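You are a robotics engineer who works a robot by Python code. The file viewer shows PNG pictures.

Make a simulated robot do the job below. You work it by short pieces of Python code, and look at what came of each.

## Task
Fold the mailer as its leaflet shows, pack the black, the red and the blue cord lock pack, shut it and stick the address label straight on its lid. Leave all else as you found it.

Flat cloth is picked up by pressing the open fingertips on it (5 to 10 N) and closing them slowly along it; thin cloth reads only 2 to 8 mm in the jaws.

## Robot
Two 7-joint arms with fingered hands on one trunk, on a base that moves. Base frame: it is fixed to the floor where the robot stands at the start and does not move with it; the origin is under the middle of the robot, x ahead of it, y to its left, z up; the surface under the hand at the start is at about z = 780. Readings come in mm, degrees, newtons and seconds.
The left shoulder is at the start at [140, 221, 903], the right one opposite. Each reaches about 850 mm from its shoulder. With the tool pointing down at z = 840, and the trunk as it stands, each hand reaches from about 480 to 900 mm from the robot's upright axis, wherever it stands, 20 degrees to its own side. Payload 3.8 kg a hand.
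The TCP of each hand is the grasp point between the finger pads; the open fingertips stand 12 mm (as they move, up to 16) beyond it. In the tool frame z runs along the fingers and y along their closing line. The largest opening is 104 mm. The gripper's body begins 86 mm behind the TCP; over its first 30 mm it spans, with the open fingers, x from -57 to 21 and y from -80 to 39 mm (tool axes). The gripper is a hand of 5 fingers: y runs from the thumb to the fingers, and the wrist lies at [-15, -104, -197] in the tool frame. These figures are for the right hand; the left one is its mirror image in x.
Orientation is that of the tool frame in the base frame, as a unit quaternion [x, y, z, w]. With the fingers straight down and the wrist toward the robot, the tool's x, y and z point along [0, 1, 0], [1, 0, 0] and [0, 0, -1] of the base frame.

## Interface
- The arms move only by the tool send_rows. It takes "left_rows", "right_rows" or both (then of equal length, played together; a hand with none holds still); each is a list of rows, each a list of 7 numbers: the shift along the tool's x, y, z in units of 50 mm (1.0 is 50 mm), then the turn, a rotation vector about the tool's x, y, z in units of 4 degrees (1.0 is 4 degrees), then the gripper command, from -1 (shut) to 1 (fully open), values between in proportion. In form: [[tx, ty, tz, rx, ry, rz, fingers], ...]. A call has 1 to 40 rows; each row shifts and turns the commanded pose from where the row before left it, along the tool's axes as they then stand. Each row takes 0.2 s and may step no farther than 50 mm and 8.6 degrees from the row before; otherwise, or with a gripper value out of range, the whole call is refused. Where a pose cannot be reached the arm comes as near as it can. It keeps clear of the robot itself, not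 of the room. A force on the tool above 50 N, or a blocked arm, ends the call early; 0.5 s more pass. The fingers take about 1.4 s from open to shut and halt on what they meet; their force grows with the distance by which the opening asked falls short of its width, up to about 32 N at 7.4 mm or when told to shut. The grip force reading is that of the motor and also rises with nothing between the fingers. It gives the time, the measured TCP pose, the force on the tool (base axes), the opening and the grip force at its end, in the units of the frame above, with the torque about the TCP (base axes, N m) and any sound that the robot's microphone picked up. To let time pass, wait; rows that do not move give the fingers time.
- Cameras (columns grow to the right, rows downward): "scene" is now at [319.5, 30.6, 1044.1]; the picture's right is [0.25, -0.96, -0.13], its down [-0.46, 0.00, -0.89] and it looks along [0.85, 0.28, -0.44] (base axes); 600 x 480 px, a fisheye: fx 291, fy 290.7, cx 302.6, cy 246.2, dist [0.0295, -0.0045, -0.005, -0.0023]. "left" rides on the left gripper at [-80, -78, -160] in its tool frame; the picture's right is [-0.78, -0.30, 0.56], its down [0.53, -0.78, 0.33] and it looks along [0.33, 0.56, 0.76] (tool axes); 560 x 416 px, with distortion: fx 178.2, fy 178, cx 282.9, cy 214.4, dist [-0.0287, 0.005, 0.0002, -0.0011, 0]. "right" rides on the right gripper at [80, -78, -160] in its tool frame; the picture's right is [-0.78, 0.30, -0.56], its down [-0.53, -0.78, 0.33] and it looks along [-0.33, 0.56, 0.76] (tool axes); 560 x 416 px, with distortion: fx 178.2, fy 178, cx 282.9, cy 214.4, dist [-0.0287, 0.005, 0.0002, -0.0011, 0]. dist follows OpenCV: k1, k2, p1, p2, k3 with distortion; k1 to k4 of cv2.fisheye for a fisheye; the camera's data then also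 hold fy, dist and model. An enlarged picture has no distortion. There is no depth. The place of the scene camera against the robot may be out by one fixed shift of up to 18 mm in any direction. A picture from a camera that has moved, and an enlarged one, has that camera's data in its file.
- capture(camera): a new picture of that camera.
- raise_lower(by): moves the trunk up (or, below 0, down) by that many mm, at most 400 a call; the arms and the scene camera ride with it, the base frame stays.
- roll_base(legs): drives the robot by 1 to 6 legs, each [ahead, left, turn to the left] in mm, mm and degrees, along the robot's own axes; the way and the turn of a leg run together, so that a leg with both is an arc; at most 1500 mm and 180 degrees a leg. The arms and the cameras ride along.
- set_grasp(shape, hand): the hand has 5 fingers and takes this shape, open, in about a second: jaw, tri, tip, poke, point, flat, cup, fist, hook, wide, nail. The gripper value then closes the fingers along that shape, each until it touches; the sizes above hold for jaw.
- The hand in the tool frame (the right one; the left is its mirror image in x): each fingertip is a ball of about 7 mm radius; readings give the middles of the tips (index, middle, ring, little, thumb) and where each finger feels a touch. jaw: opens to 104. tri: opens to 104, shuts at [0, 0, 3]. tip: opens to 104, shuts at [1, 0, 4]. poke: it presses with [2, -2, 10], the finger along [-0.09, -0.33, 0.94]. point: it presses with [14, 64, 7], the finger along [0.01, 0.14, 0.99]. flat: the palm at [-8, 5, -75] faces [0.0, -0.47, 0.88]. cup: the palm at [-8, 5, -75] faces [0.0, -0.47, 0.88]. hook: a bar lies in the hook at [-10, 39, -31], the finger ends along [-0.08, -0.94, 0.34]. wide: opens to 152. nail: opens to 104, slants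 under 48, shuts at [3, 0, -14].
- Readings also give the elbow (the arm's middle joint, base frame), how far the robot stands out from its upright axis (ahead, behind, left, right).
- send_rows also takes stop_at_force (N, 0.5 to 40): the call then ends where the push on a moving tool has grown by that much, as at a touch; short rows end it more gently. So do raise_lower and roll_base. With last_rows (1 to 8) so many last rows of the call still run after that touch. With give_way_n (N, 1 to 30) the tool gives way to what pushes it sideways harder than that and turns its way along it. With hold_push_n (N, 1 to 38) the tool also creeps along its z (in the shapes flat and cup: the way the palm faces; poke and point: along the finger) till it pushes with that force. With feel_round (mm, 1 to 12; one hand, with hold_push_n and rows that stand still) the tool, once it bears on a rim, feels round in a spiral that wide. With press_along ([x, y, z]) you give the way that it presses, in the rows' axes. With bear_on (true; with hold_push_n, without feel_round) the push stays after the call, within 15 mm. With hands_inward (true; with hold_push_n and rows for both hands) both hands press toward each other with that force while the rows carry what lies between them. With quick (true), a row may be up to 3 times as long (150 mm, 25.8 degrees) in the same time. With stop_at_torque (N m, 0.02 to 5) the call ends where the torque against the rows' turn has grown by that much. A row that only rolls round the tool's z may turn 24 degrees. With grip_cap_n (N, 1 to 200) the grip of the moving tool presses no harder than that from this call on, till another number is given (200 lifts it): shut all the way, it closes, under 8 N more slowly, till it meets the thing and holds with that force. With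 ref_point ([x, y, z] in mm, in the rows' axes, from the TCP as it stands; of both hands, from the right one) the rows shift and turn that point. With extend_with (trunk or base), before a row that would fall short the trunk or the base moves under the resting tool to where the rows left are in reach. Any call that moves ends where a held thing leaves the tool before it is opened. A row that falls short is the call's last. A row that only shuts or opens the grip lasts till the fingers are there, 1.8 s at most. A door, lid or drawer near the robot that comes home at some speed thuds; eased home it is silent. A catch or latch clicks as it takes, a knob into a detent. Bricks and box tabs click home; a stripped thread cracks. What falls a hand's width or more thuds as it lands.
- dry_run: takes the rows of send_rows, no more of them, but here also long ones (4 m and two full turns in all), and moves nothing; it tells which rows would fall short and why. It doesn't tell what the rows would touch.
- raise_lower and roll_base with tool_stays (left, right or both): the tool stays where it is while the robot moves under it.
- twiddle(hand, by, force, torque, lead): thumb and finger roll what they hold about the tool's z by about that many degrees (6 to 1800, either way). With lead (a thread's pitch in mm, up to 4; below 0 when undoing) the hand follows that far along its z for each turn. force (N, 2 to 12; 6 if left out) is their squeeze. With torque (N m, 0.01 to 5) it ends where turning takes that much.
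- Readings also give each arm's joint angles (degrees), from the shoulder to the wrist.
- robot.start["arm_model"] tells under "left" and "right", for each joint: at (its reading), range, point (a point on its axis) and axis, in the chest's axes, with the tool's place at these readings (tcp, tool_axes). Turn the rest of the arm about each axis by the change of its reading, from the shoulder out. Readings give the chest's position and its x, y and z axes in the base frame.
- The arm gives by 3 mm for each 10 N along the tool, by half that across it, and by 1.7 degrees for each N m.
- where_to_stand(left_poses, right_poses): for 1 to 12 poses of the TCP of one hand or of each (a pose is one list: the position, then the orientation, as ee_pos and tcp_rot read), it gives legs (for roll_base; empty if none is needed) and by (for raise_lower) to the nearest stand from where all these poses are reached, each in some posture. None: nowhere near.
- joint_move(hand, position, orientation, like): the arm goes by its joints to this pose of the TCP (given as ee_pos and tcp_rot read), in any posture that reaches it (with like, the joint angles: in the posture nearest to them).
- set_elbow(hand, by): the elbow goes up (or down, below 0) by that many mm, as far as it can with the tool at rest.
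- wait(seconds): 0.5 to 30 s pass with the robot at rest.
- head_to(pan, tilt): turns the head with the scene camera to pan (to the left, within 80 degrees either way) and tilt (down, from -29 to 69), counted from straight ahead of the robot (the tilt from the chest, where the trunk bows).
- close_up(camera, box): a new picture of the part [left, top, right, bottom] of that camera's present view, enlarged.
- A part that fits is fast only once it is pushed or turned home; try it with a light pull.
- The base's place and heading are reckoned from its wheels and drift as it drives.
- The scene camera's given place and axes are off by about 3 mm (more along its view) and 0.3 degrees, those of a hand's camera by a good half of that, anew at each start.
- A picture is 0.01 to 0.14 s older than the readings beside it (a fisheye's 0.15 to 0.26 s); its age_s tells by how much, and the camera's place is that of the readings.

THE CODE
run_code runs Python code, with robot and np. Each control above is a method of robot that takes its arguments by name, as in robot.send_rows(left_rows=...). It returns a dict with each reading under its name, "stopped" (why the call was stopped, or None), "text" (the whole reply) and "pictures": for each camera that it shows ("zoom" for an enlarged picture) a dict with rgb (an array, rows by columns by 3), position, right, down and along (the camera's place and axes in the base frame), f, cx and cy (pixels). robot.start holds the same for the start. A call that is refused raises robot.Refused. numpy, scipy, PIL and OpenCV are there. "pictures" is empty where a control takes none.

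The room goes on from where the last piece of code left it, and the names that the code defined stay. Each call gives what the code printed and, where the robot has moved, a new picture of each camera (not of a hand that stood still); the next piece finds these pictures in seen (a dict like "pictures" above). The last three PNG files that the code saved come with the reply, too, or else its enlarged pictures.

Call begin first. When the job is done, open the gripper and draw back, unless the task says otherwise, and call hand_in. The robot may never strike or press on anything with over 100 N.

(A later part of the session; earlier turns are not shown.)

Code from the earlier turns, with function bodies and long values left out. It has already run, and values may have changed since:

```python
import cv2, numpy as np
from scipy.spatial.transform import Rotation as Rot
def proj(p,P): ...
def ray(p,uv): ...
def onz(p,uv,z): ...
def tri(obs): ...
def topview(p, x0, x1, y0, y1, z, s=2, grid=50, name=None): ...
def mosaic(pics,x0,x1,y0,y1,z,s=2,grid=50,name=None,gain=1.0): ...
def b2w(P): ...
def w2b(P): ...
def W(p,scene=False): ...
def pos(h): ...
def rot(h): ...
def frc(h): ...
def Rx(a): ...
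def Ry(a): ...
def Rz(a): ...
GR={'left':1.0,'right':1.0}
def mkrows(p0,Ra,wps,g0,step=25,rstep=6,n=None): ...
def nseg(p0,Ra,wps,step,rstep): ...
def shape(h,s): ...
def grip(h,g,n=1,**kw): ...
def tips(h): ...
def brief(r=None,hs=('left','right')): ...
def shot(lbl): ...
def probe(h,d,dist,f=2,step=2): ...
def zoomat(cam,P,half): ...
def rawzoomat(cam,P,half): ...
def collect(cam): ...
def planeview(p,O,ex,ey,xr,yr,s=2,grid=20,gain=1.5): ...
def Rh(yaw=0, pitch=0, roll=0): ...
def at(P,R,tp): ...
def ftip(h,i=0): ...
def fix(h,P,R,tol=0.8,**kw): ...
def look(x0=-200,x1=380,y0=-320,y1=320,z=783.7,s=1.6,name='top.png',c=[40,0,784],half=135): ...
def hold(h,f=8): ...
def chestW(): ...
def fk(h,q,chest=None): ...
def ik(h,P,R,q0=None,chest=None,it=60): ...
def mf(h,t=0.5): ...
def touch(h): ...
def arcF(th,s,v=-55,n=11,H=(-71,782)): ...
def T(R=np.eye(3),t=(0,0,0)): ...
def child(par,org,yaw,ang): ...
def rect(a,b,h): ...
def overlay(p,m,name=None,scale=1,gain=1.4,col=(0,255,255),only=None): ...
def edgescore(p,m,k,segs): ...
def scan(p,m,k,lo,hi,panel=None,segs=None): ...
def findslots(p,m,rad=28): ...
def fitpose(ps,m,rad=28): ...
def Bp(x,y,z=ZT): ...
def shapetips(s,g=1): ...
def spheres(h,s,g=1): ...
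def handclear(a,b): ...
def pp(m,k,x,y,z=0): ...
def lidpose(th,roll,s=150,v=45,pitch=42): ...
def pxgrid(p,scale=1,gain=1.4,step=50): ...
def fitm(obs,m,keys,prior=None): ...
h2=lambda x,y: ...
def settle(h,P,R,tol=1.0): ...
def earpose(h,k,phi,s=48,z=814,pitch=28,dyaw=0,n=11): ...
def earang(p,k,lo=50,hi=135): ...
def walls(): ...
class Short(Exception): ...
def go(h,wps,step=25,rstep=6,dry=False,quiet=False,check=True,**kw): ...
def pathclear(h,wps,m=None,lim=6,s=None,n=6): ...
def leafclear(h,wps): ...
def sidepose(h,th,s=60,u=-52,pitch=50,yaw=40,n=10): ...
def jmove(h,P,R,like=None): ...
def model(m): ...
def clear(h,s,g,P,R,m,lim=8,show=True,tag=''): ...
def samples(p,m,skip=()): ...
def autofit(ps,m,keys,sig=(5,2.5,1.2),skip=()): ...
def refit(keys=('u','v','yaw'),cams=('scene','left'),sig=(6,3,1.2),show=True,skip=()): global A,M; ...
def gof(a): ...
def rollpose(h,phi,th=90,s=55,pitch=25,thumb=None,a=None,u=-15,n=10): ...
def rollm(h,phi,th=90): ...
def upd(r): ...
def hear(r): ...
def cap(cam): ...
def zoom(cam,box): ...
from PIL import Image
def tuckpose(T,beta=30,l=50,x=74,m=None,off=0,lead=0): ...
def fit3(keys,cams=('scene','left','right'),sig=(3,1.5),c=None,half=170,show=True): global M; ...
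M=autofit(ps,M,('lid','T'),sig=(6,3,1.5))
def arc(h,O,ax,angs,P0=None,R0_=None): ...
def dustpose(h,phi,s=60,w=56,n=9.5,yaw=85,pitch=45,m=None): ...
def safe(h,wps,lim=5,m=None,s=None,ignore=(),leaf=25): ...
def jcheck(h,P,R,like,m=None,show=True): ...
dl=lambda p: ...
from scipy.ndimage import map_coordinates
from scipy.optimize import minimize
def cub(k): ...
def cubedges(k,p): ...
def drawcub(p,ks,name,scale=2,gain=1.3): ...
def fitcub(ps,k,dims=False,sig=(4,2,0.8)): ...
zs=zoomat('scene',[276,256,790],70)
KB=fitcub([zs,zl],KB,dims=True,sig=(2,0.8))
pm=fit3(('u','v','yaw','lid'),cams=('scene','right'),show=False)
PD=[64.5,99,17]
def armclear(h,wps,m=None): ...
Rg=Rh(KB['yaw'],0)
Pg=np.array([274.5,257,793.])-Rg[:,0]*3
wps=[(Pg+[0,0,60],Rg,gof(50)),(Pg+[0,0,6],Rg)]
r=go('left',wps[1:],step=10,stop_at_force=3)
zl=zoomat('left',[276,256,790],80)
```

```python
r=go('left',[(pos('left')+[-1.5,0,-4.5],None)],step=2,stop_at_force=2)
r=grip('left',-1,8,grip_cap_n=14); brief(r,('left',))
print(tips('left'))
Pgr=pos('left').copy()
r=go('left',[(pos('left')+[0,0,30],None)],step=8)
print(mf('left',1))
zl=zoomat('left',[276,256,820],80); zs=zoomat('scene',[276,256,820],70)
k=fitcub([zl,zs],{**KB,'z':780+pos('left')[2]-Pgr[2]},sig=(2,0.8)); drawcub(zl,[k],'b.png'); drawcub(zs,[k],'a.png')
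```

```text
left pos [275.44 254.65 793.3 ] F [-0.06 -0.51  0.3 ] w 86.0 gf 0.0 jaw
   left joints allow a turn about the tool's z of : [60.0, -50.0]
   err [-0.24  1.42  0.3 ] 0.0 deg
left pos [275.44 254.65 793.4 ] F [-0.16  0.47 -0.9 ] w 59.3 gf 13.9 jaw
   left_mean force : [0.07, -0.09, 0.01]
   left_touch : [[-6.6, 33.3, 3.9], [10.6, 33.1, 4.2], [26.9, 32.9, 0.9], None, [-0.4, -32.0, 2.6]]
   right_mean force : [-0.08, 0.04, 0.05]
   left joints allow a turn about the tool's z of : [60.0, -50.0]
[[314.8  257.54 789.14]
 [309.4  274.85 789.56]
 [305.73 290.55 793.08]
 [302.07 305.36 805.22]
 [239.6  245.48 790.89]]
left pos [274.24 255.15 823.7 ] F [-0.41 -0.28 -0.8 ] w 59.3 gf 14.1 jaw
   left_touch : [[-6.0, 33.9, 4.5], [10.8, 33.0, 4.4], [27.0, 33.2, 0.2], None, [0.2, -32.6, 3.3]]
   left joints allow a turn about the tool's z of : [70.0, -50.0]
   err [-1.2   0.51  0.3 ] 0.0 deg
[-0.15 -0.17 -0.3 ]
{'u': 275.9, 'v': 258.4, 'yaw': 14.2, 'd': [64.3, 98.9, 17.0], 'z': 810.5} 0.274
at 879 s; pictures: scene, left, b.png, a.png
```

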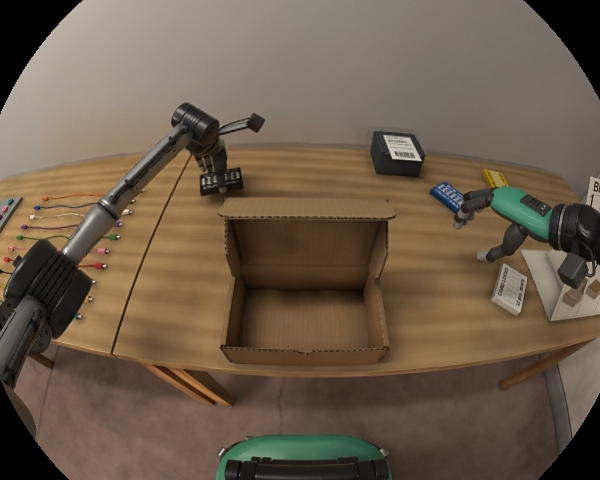

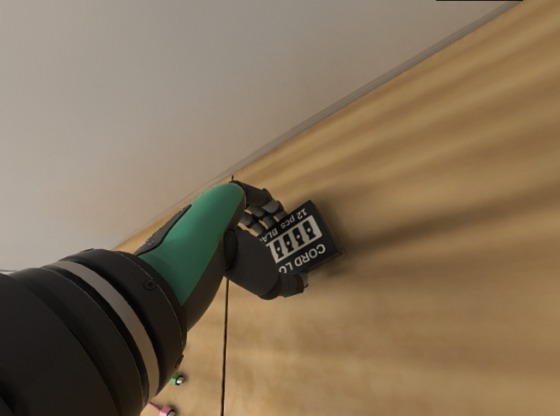

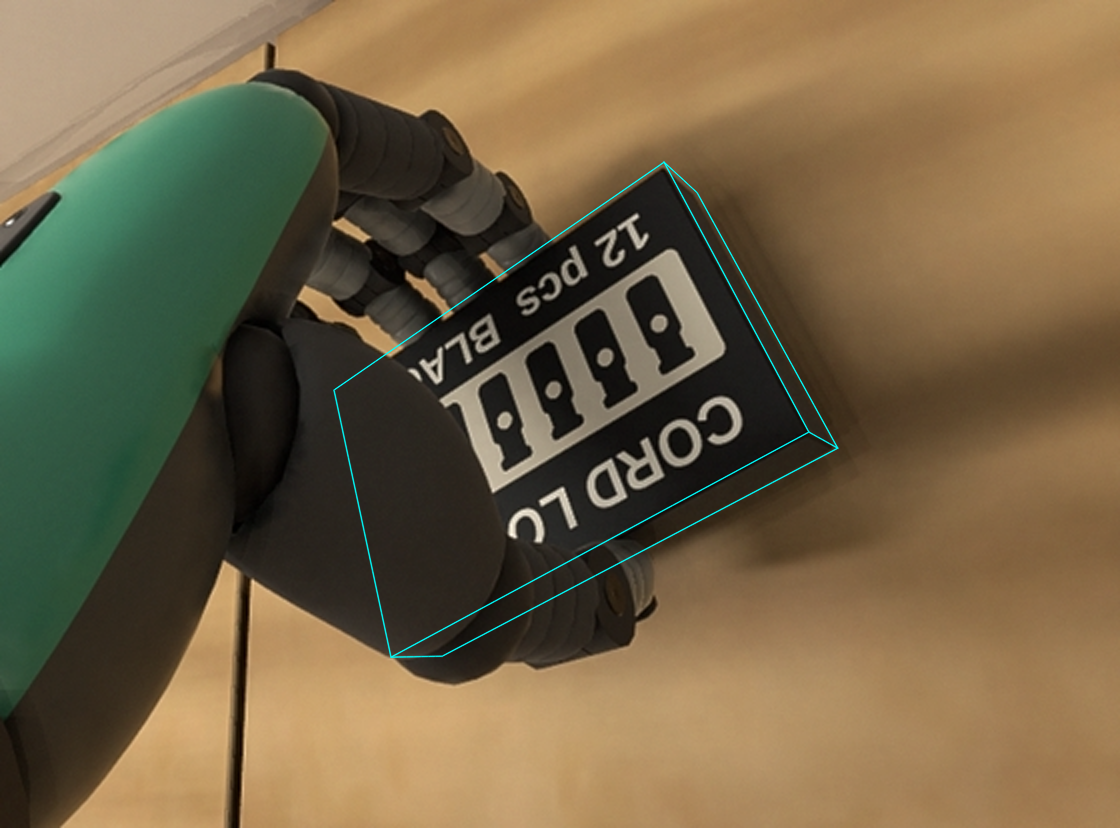

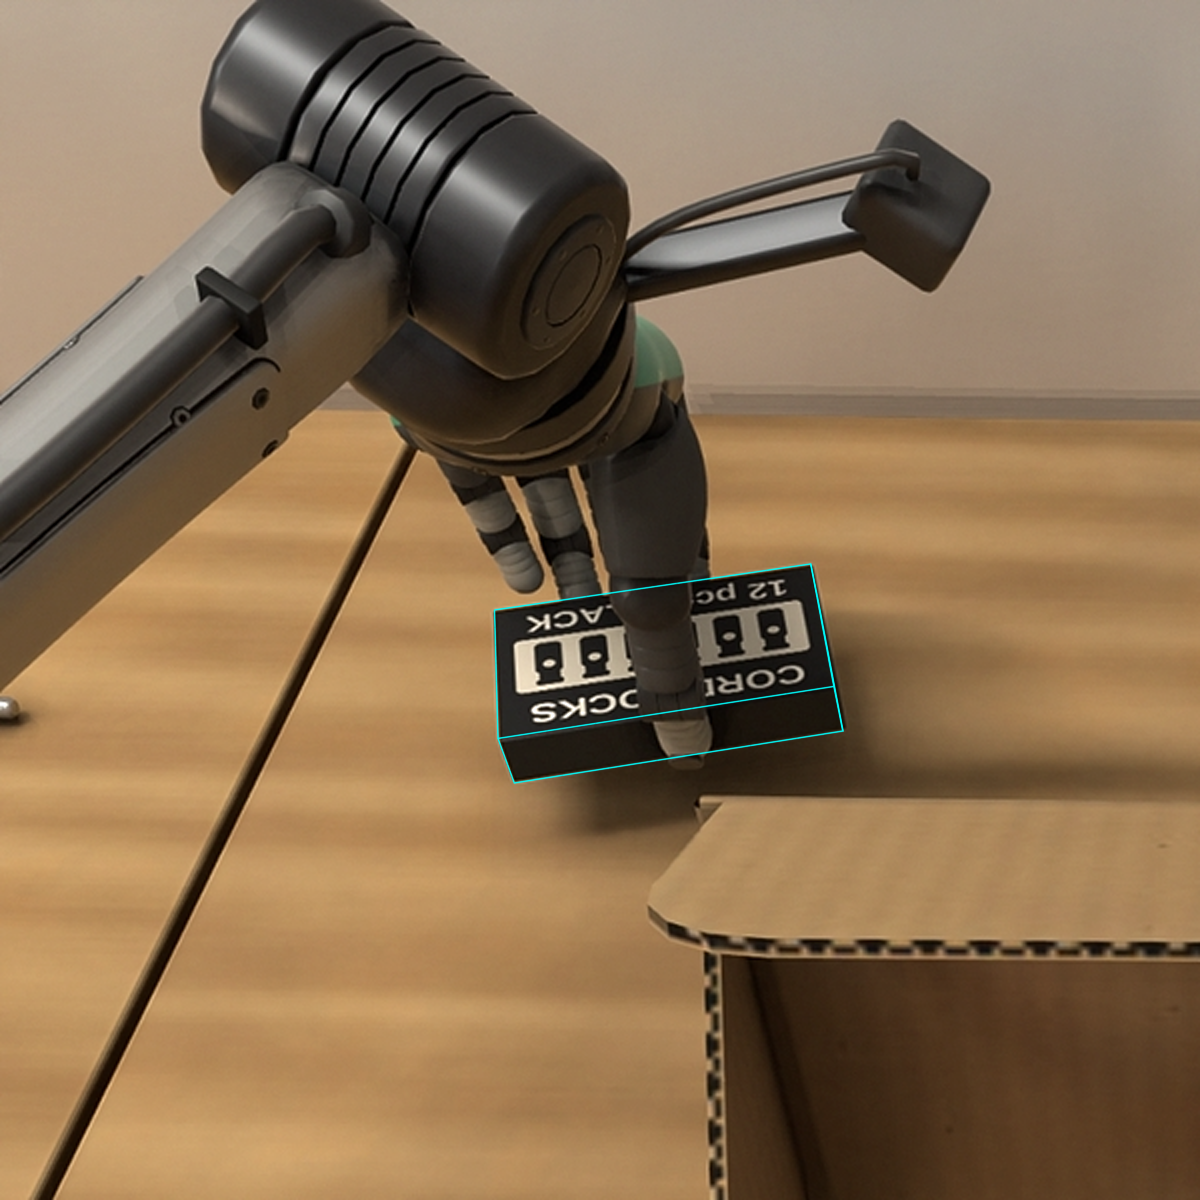

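```python
def heldpts(h,k):
    C=cub(k); E=np.vstack([np.linspace(C[a],C[b],7) for a,b in [(i,(i+1)%4) for i in range(4)]+[(4+i,4+(i+1)%4) for i in range(4)]]); return (E-pos(h))@rot(h)
def ptsclear(C,m):
    F,PP=model(m); out={}
    for k in F:
        Fi=np.linalg.inv(F[k]); c=C@Fi[:3,:3].T+Fi[:3,3]; poly=(PP[k]@Fi[:3,:3].T+Fi[:3,3])[:,:2].astype(np.float32)
        dp=np.array([max(0,-cv2.pointPolygonTest(poly,(float(x),float(y)),True)) for x,y in c[:,:2]]); out[k]=np.hypot(dp,np.maximum(np.abs(c[:,2])-1.6,0)).min()
    return out
def heldclear(h,E,wps,lim=25):
    p,R=pos(h),rot(h); worst={}
    for w in wps:
        rv=Rot.from_matrix(R.T@w[1]).as_rotvec()
        for t in np.linspace(0,1,max(3,int(np.linalg.norm(w[0]-p)/10))):
            for k,d in ptsclear(p+(w[0]-p)*t+E@(R@Rot.from_rotvec(rv*t).as_matrix()).T,M).items():
                if d<worst.get(k,lim): worst[k]=round(d)
        p,R=w[0],w[1]
    print('held',worst); return worst
EH=heldpts('left',k); offH=rot('left').T@(np.array([k['u'],k['v'],k['z']])-pos('left')); print(offH)
wps=[(np.array([240,290,870.]),Rh(10,0)),(np.array([130,325,890.]),Rh(0,0))]
safe('left',wps); r=go('left',wps)
r=upd(robot.roll_base(legs=[[-130,0,0]])); print(r['stopped'],pos('left'),pos('right'))
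pm=fit3(('u','v','yaw','lid'),cams=('scene','right'),show=False); overlay(pm[0],M,'c.png',2)
Rp=Rh(M['yaw'],0); Pp=Bp(6,0,783)-Rp@offH
wps=[(np.array([-90,300,892.]),Rh(-15,0)),(np.array([-130,240,892.]),Rh(-15,0)),(np.array([-130,110,892.]),Rh(-5,0)),(np.r_[Pp[0]-40,Pp[1],888],Rp),(np.r_[Pp[:2],882],Rp)]
g_=GR['left']; GR['left']=gof(40); safe('left',wps); GR['left']=g_; heldclear('left',EH,wps)
go('left',wps,dry=True)
```

```text
[ 3.1   1.94 13.39]
clear left {} hands (343, 'cam', 'idxP')
left pos [130.89 324.45 888.8 ] F [ 0.7  -0.13 -0.2 ] w 59.4 gf 14.2 jaw
   left_touch : [[-5.5, 34.0, 4.5], [10.6, 32.9, 3.0], [28.5, 32.6, 0.6], None, [1.3, -31.7, 2.8]]
   left joints allow a turn about the tool's z of : [150.0, -150.0]
   err [ 0.89 -0.55 -1.2 ] 0.5 deg
None [  4.68 325.54 889.7 ] [-118.52 -191.82  923.1 ]
{'u': -59.1, 'v': 66.2, 'yaw': 0.2, 'lid': 2.8} score 0.058
clear left {} hands (136, 'cam', 'idxP')
held {'L': 22, 'L1': 20, 'F': 19, 'L2': 22, 'FL': 25}
every row is in reach
at 883 s; pictures: scene, right, left, c.png
```

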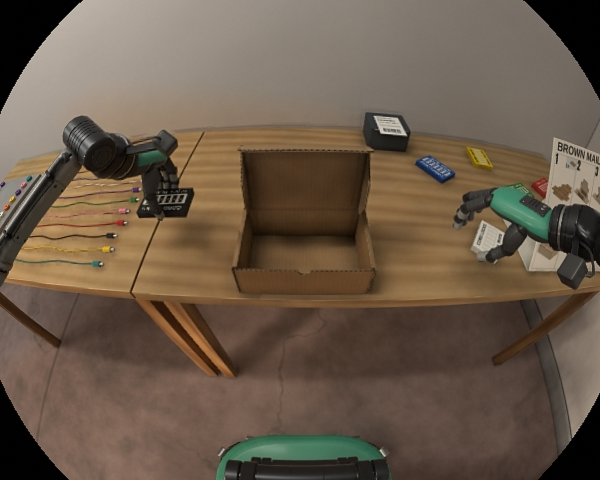

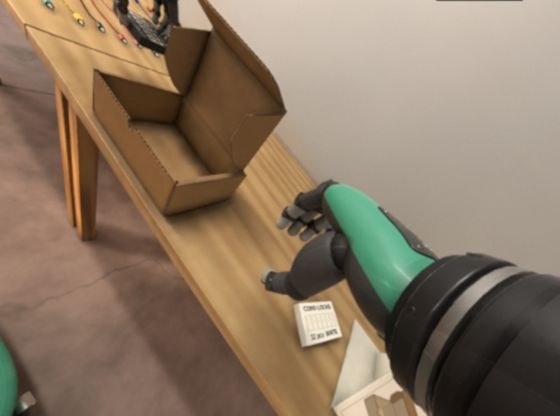

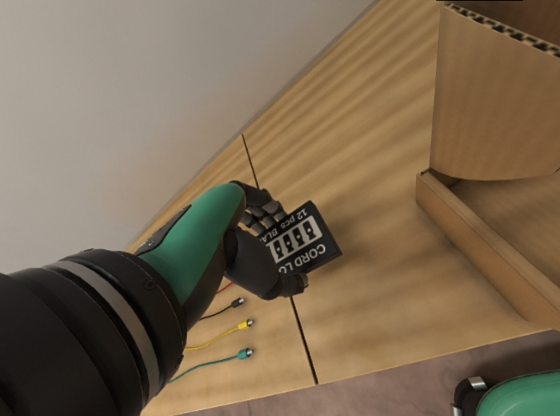

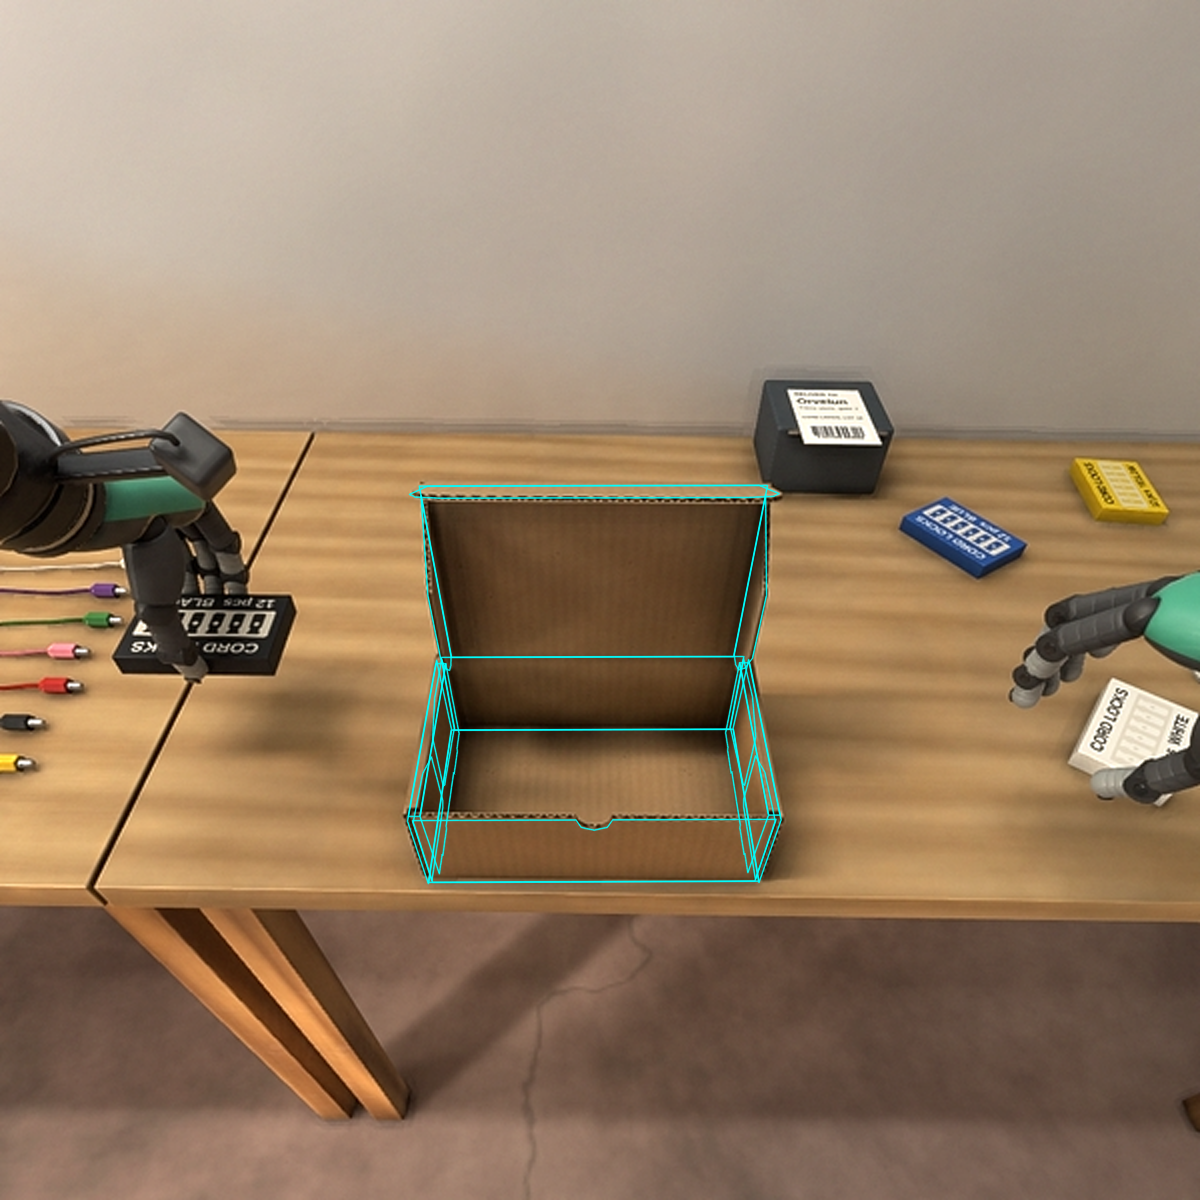

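```python
M.update(yaw=-0.4,u=-58.6); Rp=Rh(M['yaw'],0); Pp=Bp(6,0,783)-Rp@offH
r=go('left',wps,step=20); settle('left',np.r_[Pp[:2],882],Rp)
r=go('left',[(Pp+[0,0,12],Rp)],step=10,stop_at_force=3)
if not r['stopped']: probe('left',[0,0,-1],18,f=2)
print(Pp,pos('left'))
pm=fit3((),cams=('scene','left'),c=Bp(0,0,820),half=120)
```

```text
left pos [-55.31  63.48 882.  ] F [-0.28 -0.22 -0.8 ] w 58.6 gf 13.7 jaw
   left_touch : [[-5.8, 33.3, 4.0], [11.8, 32.2, 4.3], [27.7, 33.2, 0.6], None, [-0.1, -31.5, 3.0]]
   left joints allow a turn about the tool's z of : [220.0, -110.0]
   err [-0.28  0.36  0.  ] 0.4 deg
left pos [-54.74  61.71 807.6 ] F [-0.76  0.25 -0.5 ] w 58.8 gf 14.1 jaw
   left_touch : [[-5.6, 33.4, 4.2], [11.6, 33.3, 4.2], [26.8, 33.0, -0.6], None, [0.7, -32.3, 3.4]]
   left joints allow a turn about the tool's z of : [210.0, -40.0]
   err [-0.18 -1.37 -0.79] 0.4 deg
STOPPED stopped in row 8 (left hand): the force on the tool changed by as much as was asked; the commanded pose now lies on the row's line, as far along as the tool got
probe stopped in row 8 (left hand): the force on the tool changed by as much as was asked; the commanded pose now lies on the row's line, as far along as the tool got pos [-55.34  62.43 797.3 ] F [ 0.7  -0.44  0.6 ] tip [-17.83  56.22 793.45]
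[-54.56  63.07 796.39] [-55.34  62.43 797.3 ]
at 893 s; pictures: scene, left, a.png, b.png
```

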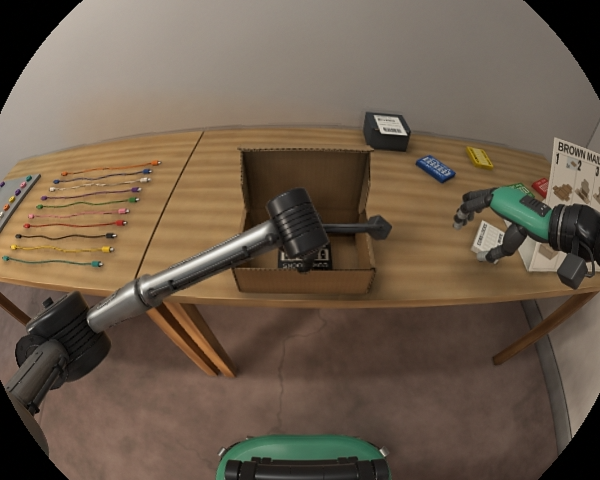

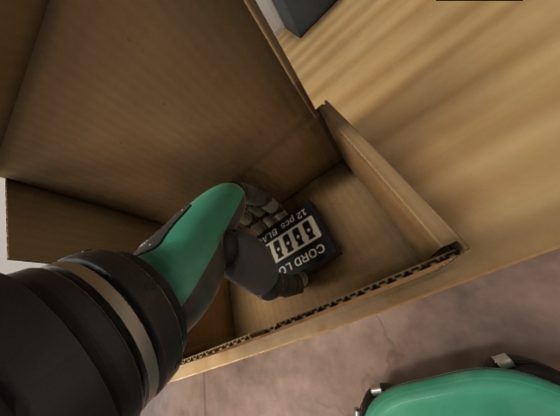

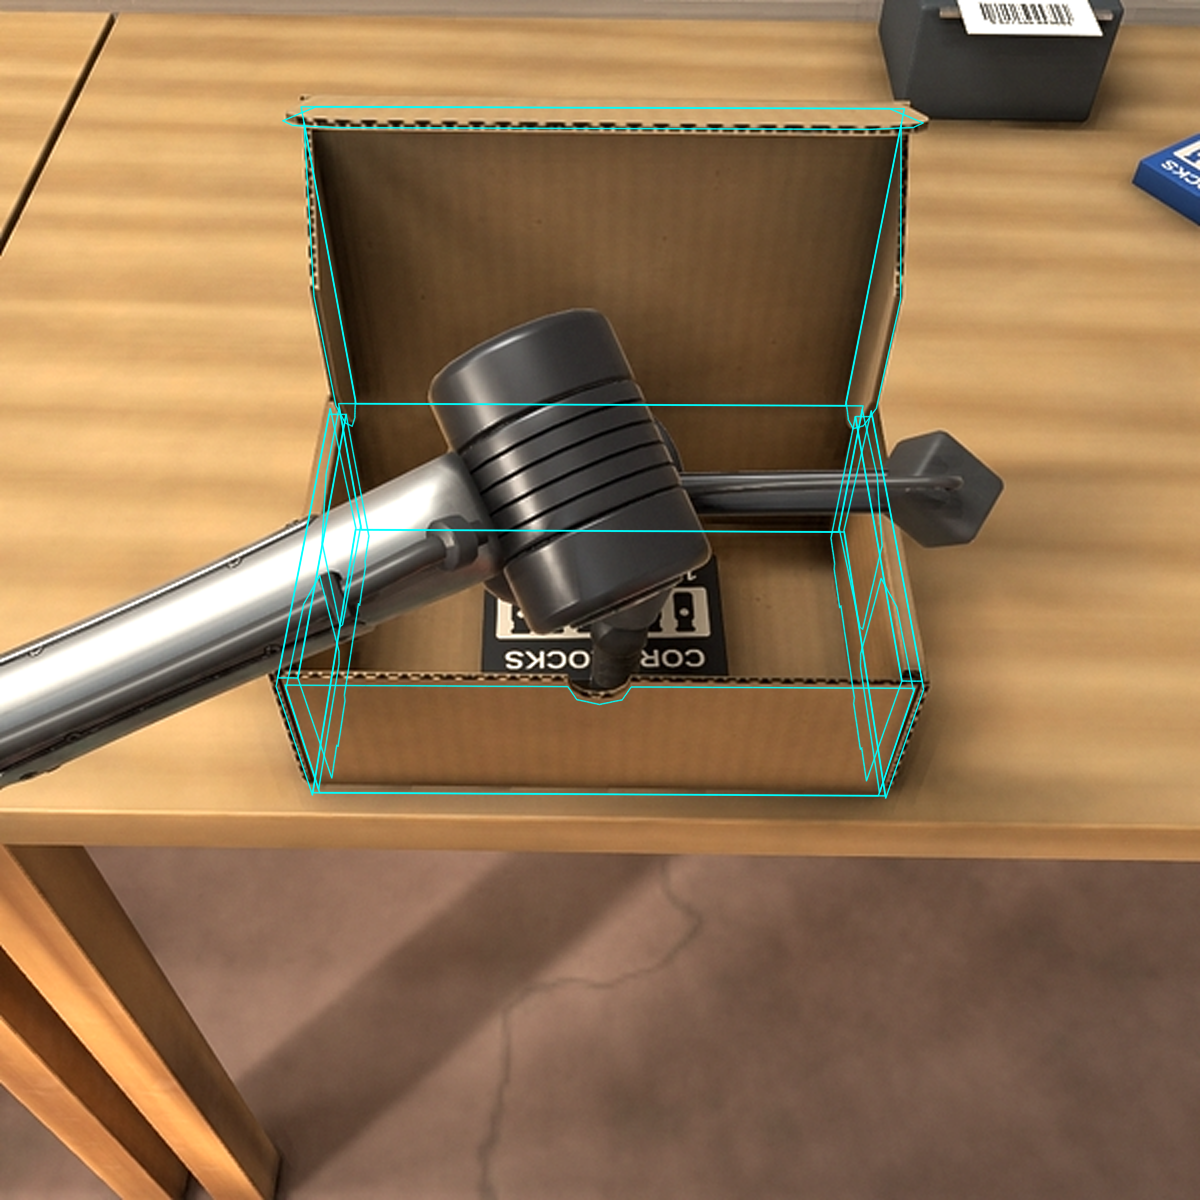

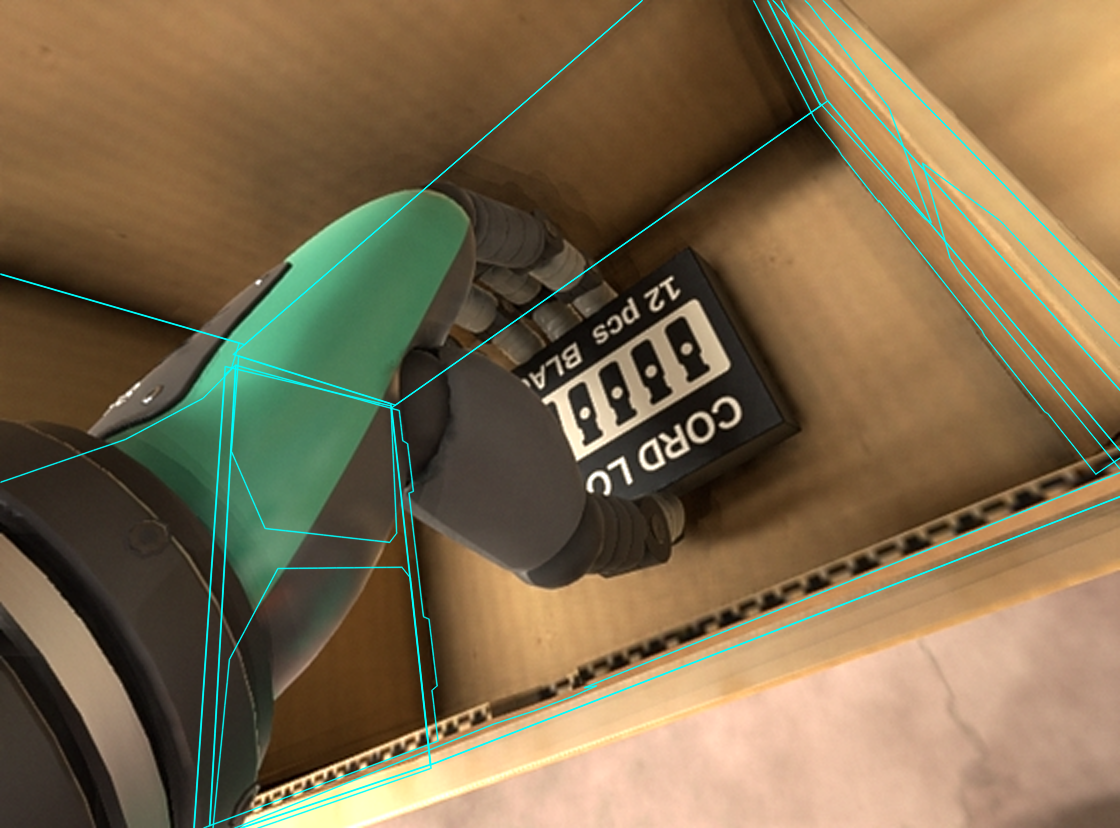

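```python
M.update(u=-57)
r=grip('left',gof(46),6); print(touch('left'))
p=pos('left')
wps=[(p+[0,0,85],Rp),(p+[-45,0,95],Rp),(np.array([-135,130,897.]),Rh(-5,0)),(np.array([-135,250,897.]),Rh(-20,5)),(np.array([-80,320,900.]),Rh(-20,15))]
safe('left',wps,ignore=('base','table')); r=go('left',wps,step=18)
pm=fit3(('u','v','yaw','lid'),cams=('scene','right','left'),show=False); overlay(pm[0],M,'a.png',2)
KB=fitcub([zoomat('scene',Bp(6,0,790),80)],{**KB,'u':Bp(6,0)[0],'v':Bp(6,0)[1],'yaw':0,'z':783},sig=(2,0.8))
robot.head_to(pan=-45,tilt=35); r=upd(robot.wait(seconds=0.5)); p=cap('scene')
```

```text
None
clear left {'base': (11, 'midT+', np.float64(0.1)), 'B': (12, 'idxP+', np.float64(0.1))} hands (124, 'cam', 'idxP')
left pos [-80.45 319.29 897.9 ] F [ 0.7  -0.76  0.  ] w 78.4 gf 0.1 jaw
   left joints allow a turn about the tool's z of : [10.0, -130.0]
   err [-0.45 -0.71 -2.1 ] 0.2 deg
{'u': -53.3, 'v': 68.8, 'yaw': -0.8, 'lid': 2.8} score 0.049
{'u': -57.5, 'v': 76.6, 'yaw': 0.7, 'd': [64.3, 98.9, 17.0], 'z': 783} 0.07
at 903 s; pictures: scene, left, a.png
```

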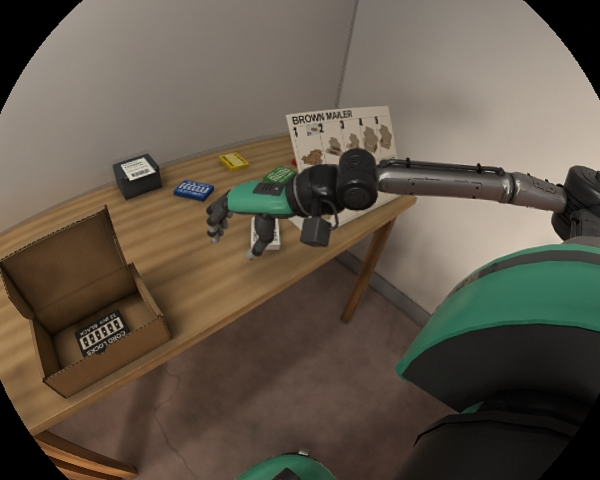

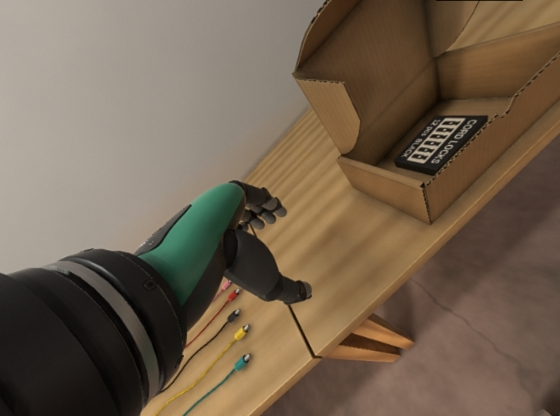

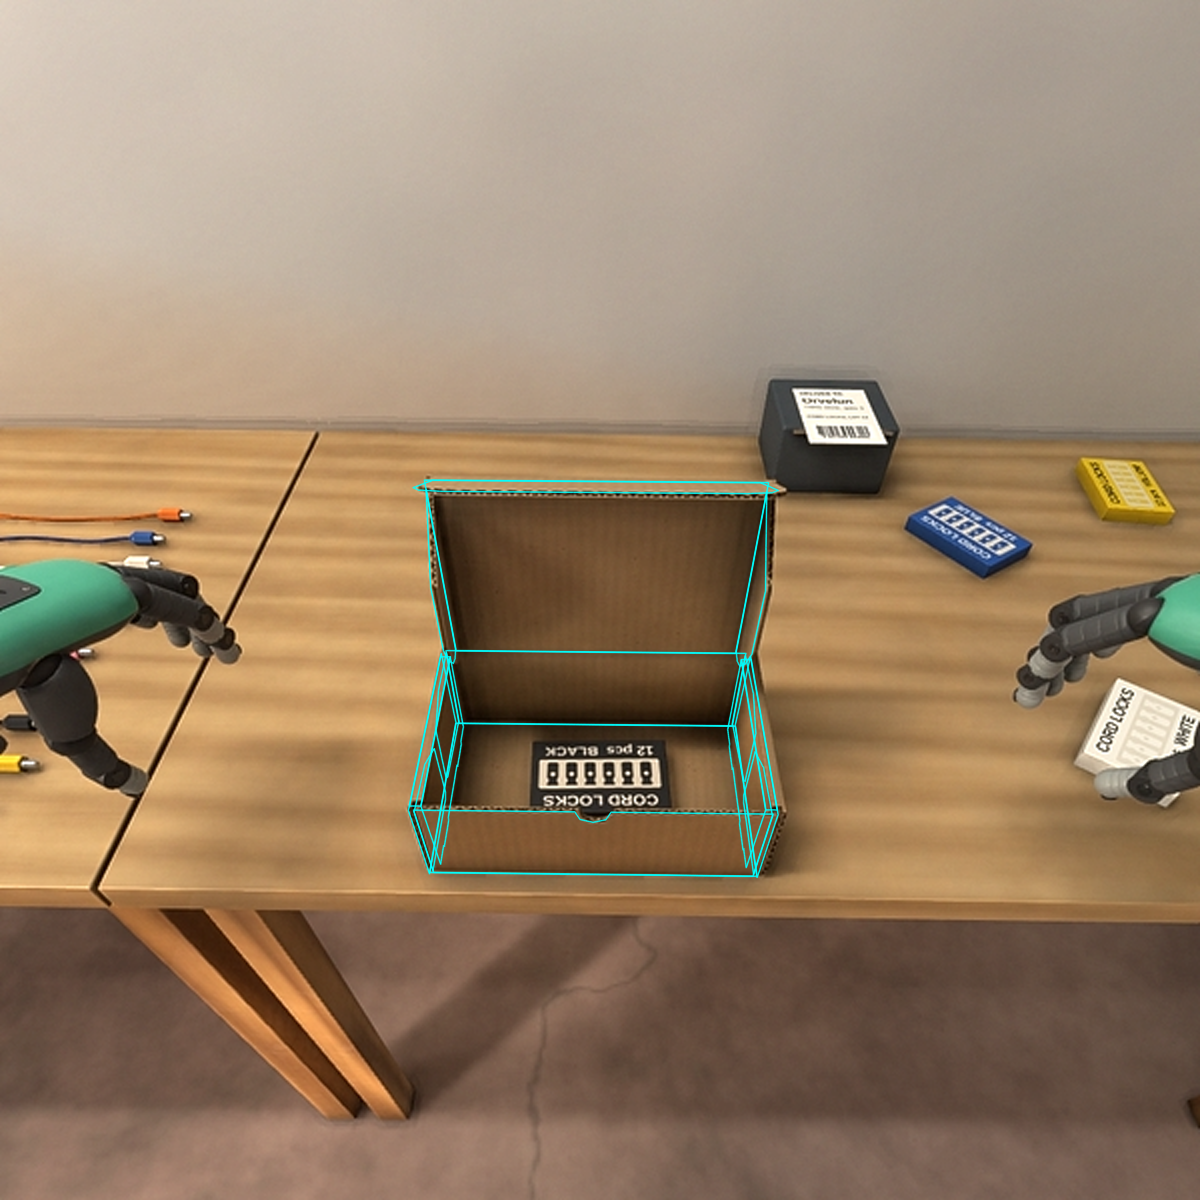

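```python
M.update(u=-55.5,v=67,yaw=-0.7); KB.update(u=-51.5,v=65.5,yaw=-0.3)
wps=[(np.array([-20,-220,950.]),Rh(10,18)),(np.array([150,-280,950.]),Rh(-30,22))]
safe('right',wps); leafclear('right',wps)
if go('right',wps,dry=True):
    r=go('right',wps)
    zr=zoomat('right',[220,-640,790],160); zs=zoomat('scene',[150,-620,830],220)
    Image.fromarray(pxgrid(zr,2,1.0)).save('a.png'); Image.fromarray(pxgrid(zs,2,1.1)).save('b.png')
    topview(zr,-150,480,-900,-200,797,1.5,50,'c.png')
```

```text
clear right {} hands (403, 'cam', 'cam')
leaflet clearance [174, 136] elbow [-298. -340. 1023.]
every row is in reach
right pos [ 150.17 -279.41  949.6 ] F [ 0.35  0.1  -0.3 ] w 46.6 gf 0.1 jaw
   right joints allow a turn about the tool's z of : [80.0, -110.0]
   err [ 0.17  0.59 -0.4 ] 0.2 deg
at 906 s; pictures: scene, right, a.png, b.png, c.png
```

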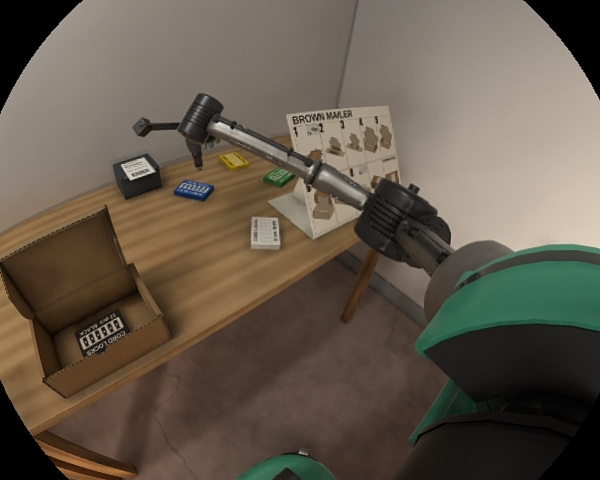

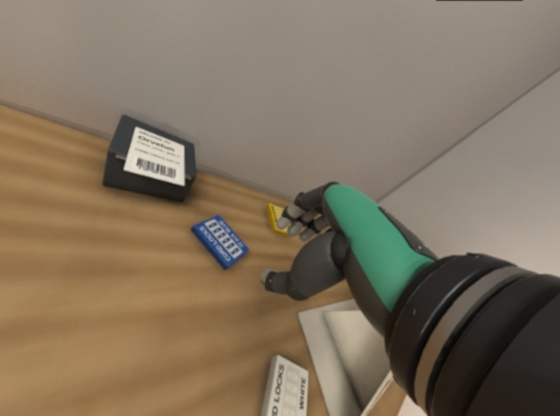

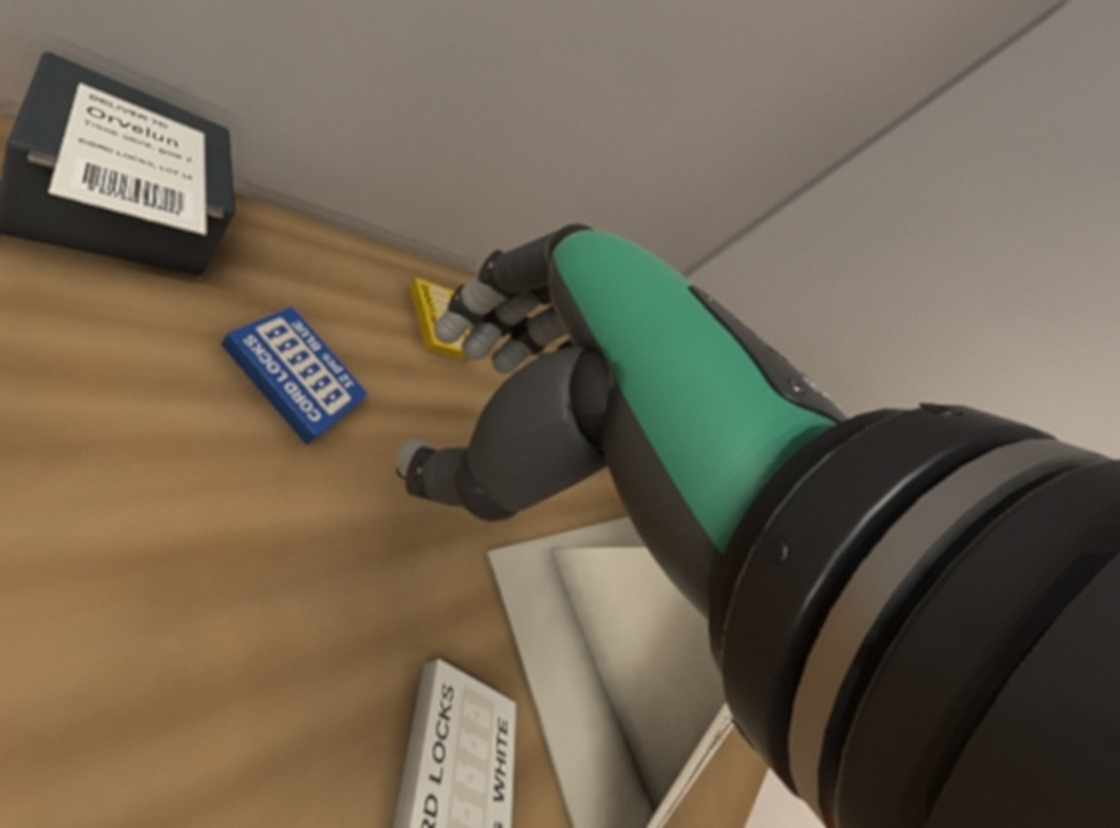

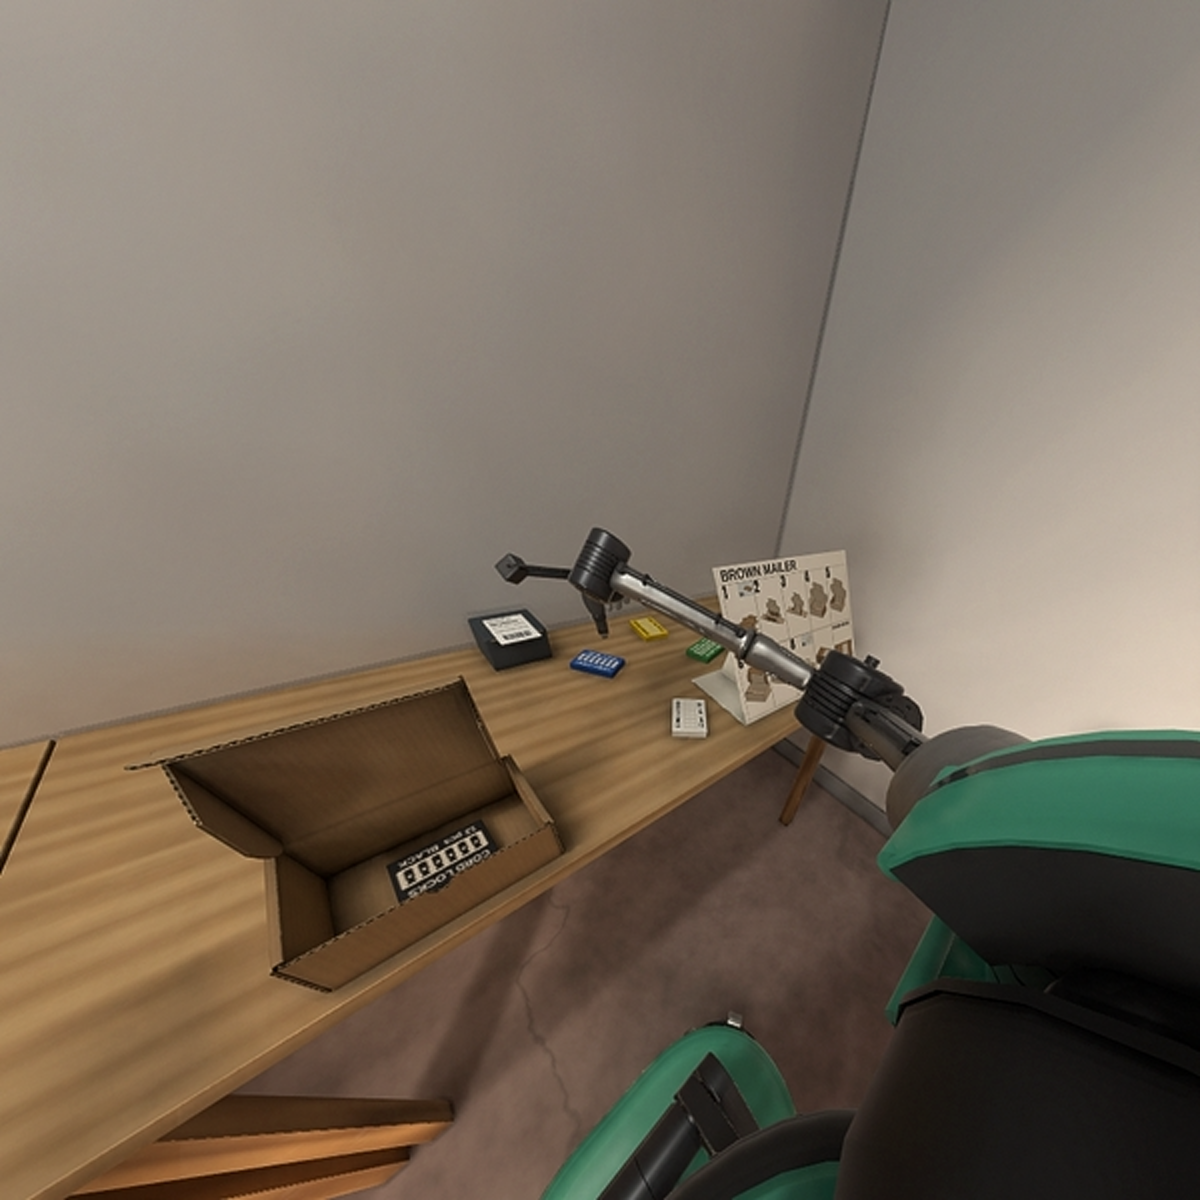

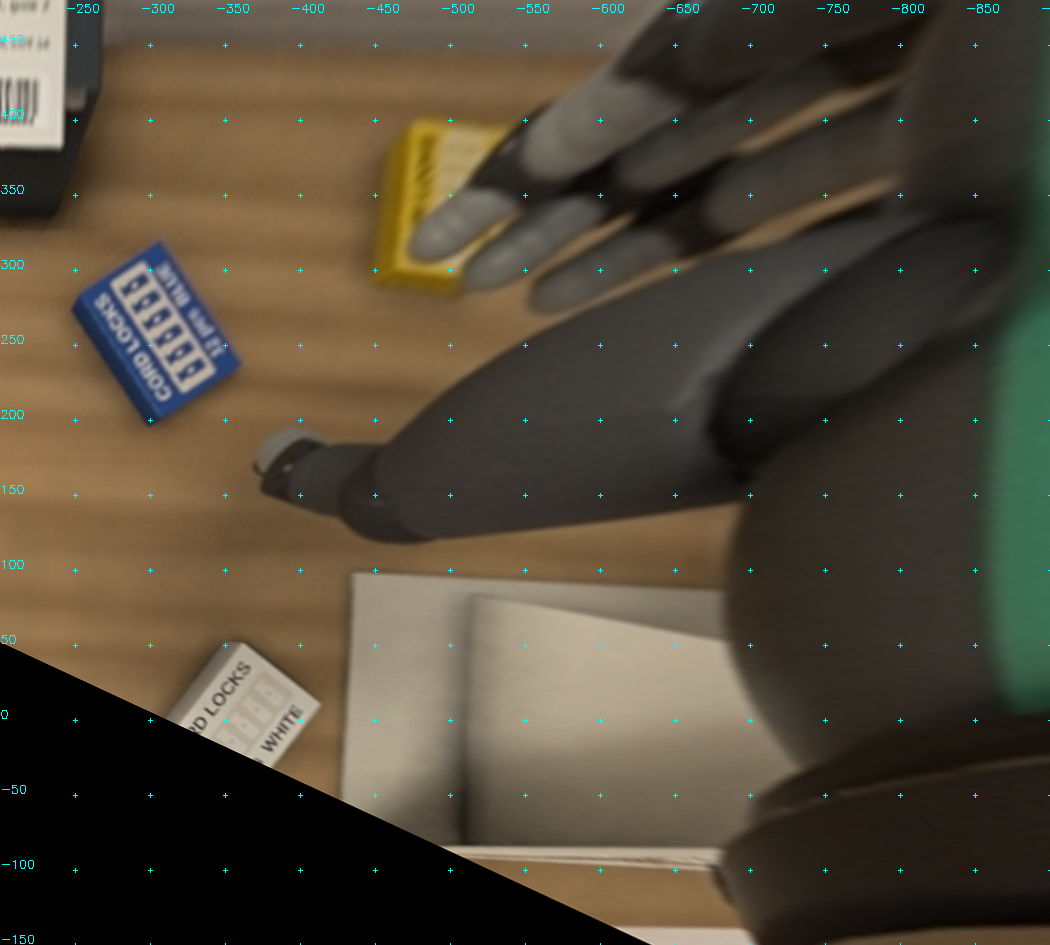

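```python
ZB1=zoomat('right',[255,-305,790],70); ZL1=zoomat('right',[380,-175,850],70); ZLs1=zoomat('scene',[380,-175,850],60); ZBs1=zoomat('scene',[255,-305,790],60)
wps=[(np.array([110,-285,950.]),Rh(-55,22)),(np.array([70,-290,950.]),Rh(-85,25))]
safe('right',wps); leafclear('right',wps); armclear('right',wps)
if go('right',wps,dry=True):
    r=go('right',wps)
    zr=zoomat('right',[220,-640,790],160); zs=zoomat('scene',[150,-620,830],120)
    Image.fromarray(pxgrid(zr,2,1.0)).save('a.png'); Image.fromarray(pxgrid(zs,2,1.1)).save('b.png')
    topview(zr,-150,480,-900,-200,797,1.5,50,'c.png')
```

```text
clear right {} hands (395, 'idxP', 'wrist')
leaflet clearance [97, 90] elbow [-256. -210.  974.]
forearm-lid clearance [105, 70]
every row is in reach
right pos [  70.23 -291.6   950.3 ] F [ 0.29 -0.73 -0.4 ] w 46.6 gf 0.1 jaw
   right joints allow a turn about the tool's z of : [40.0, -180.0]
   err [ 0.23 -1.6   0.3 ] 0.2 deg
at 909 s; pictures: scene, right, a.png, b.png, c.png
```

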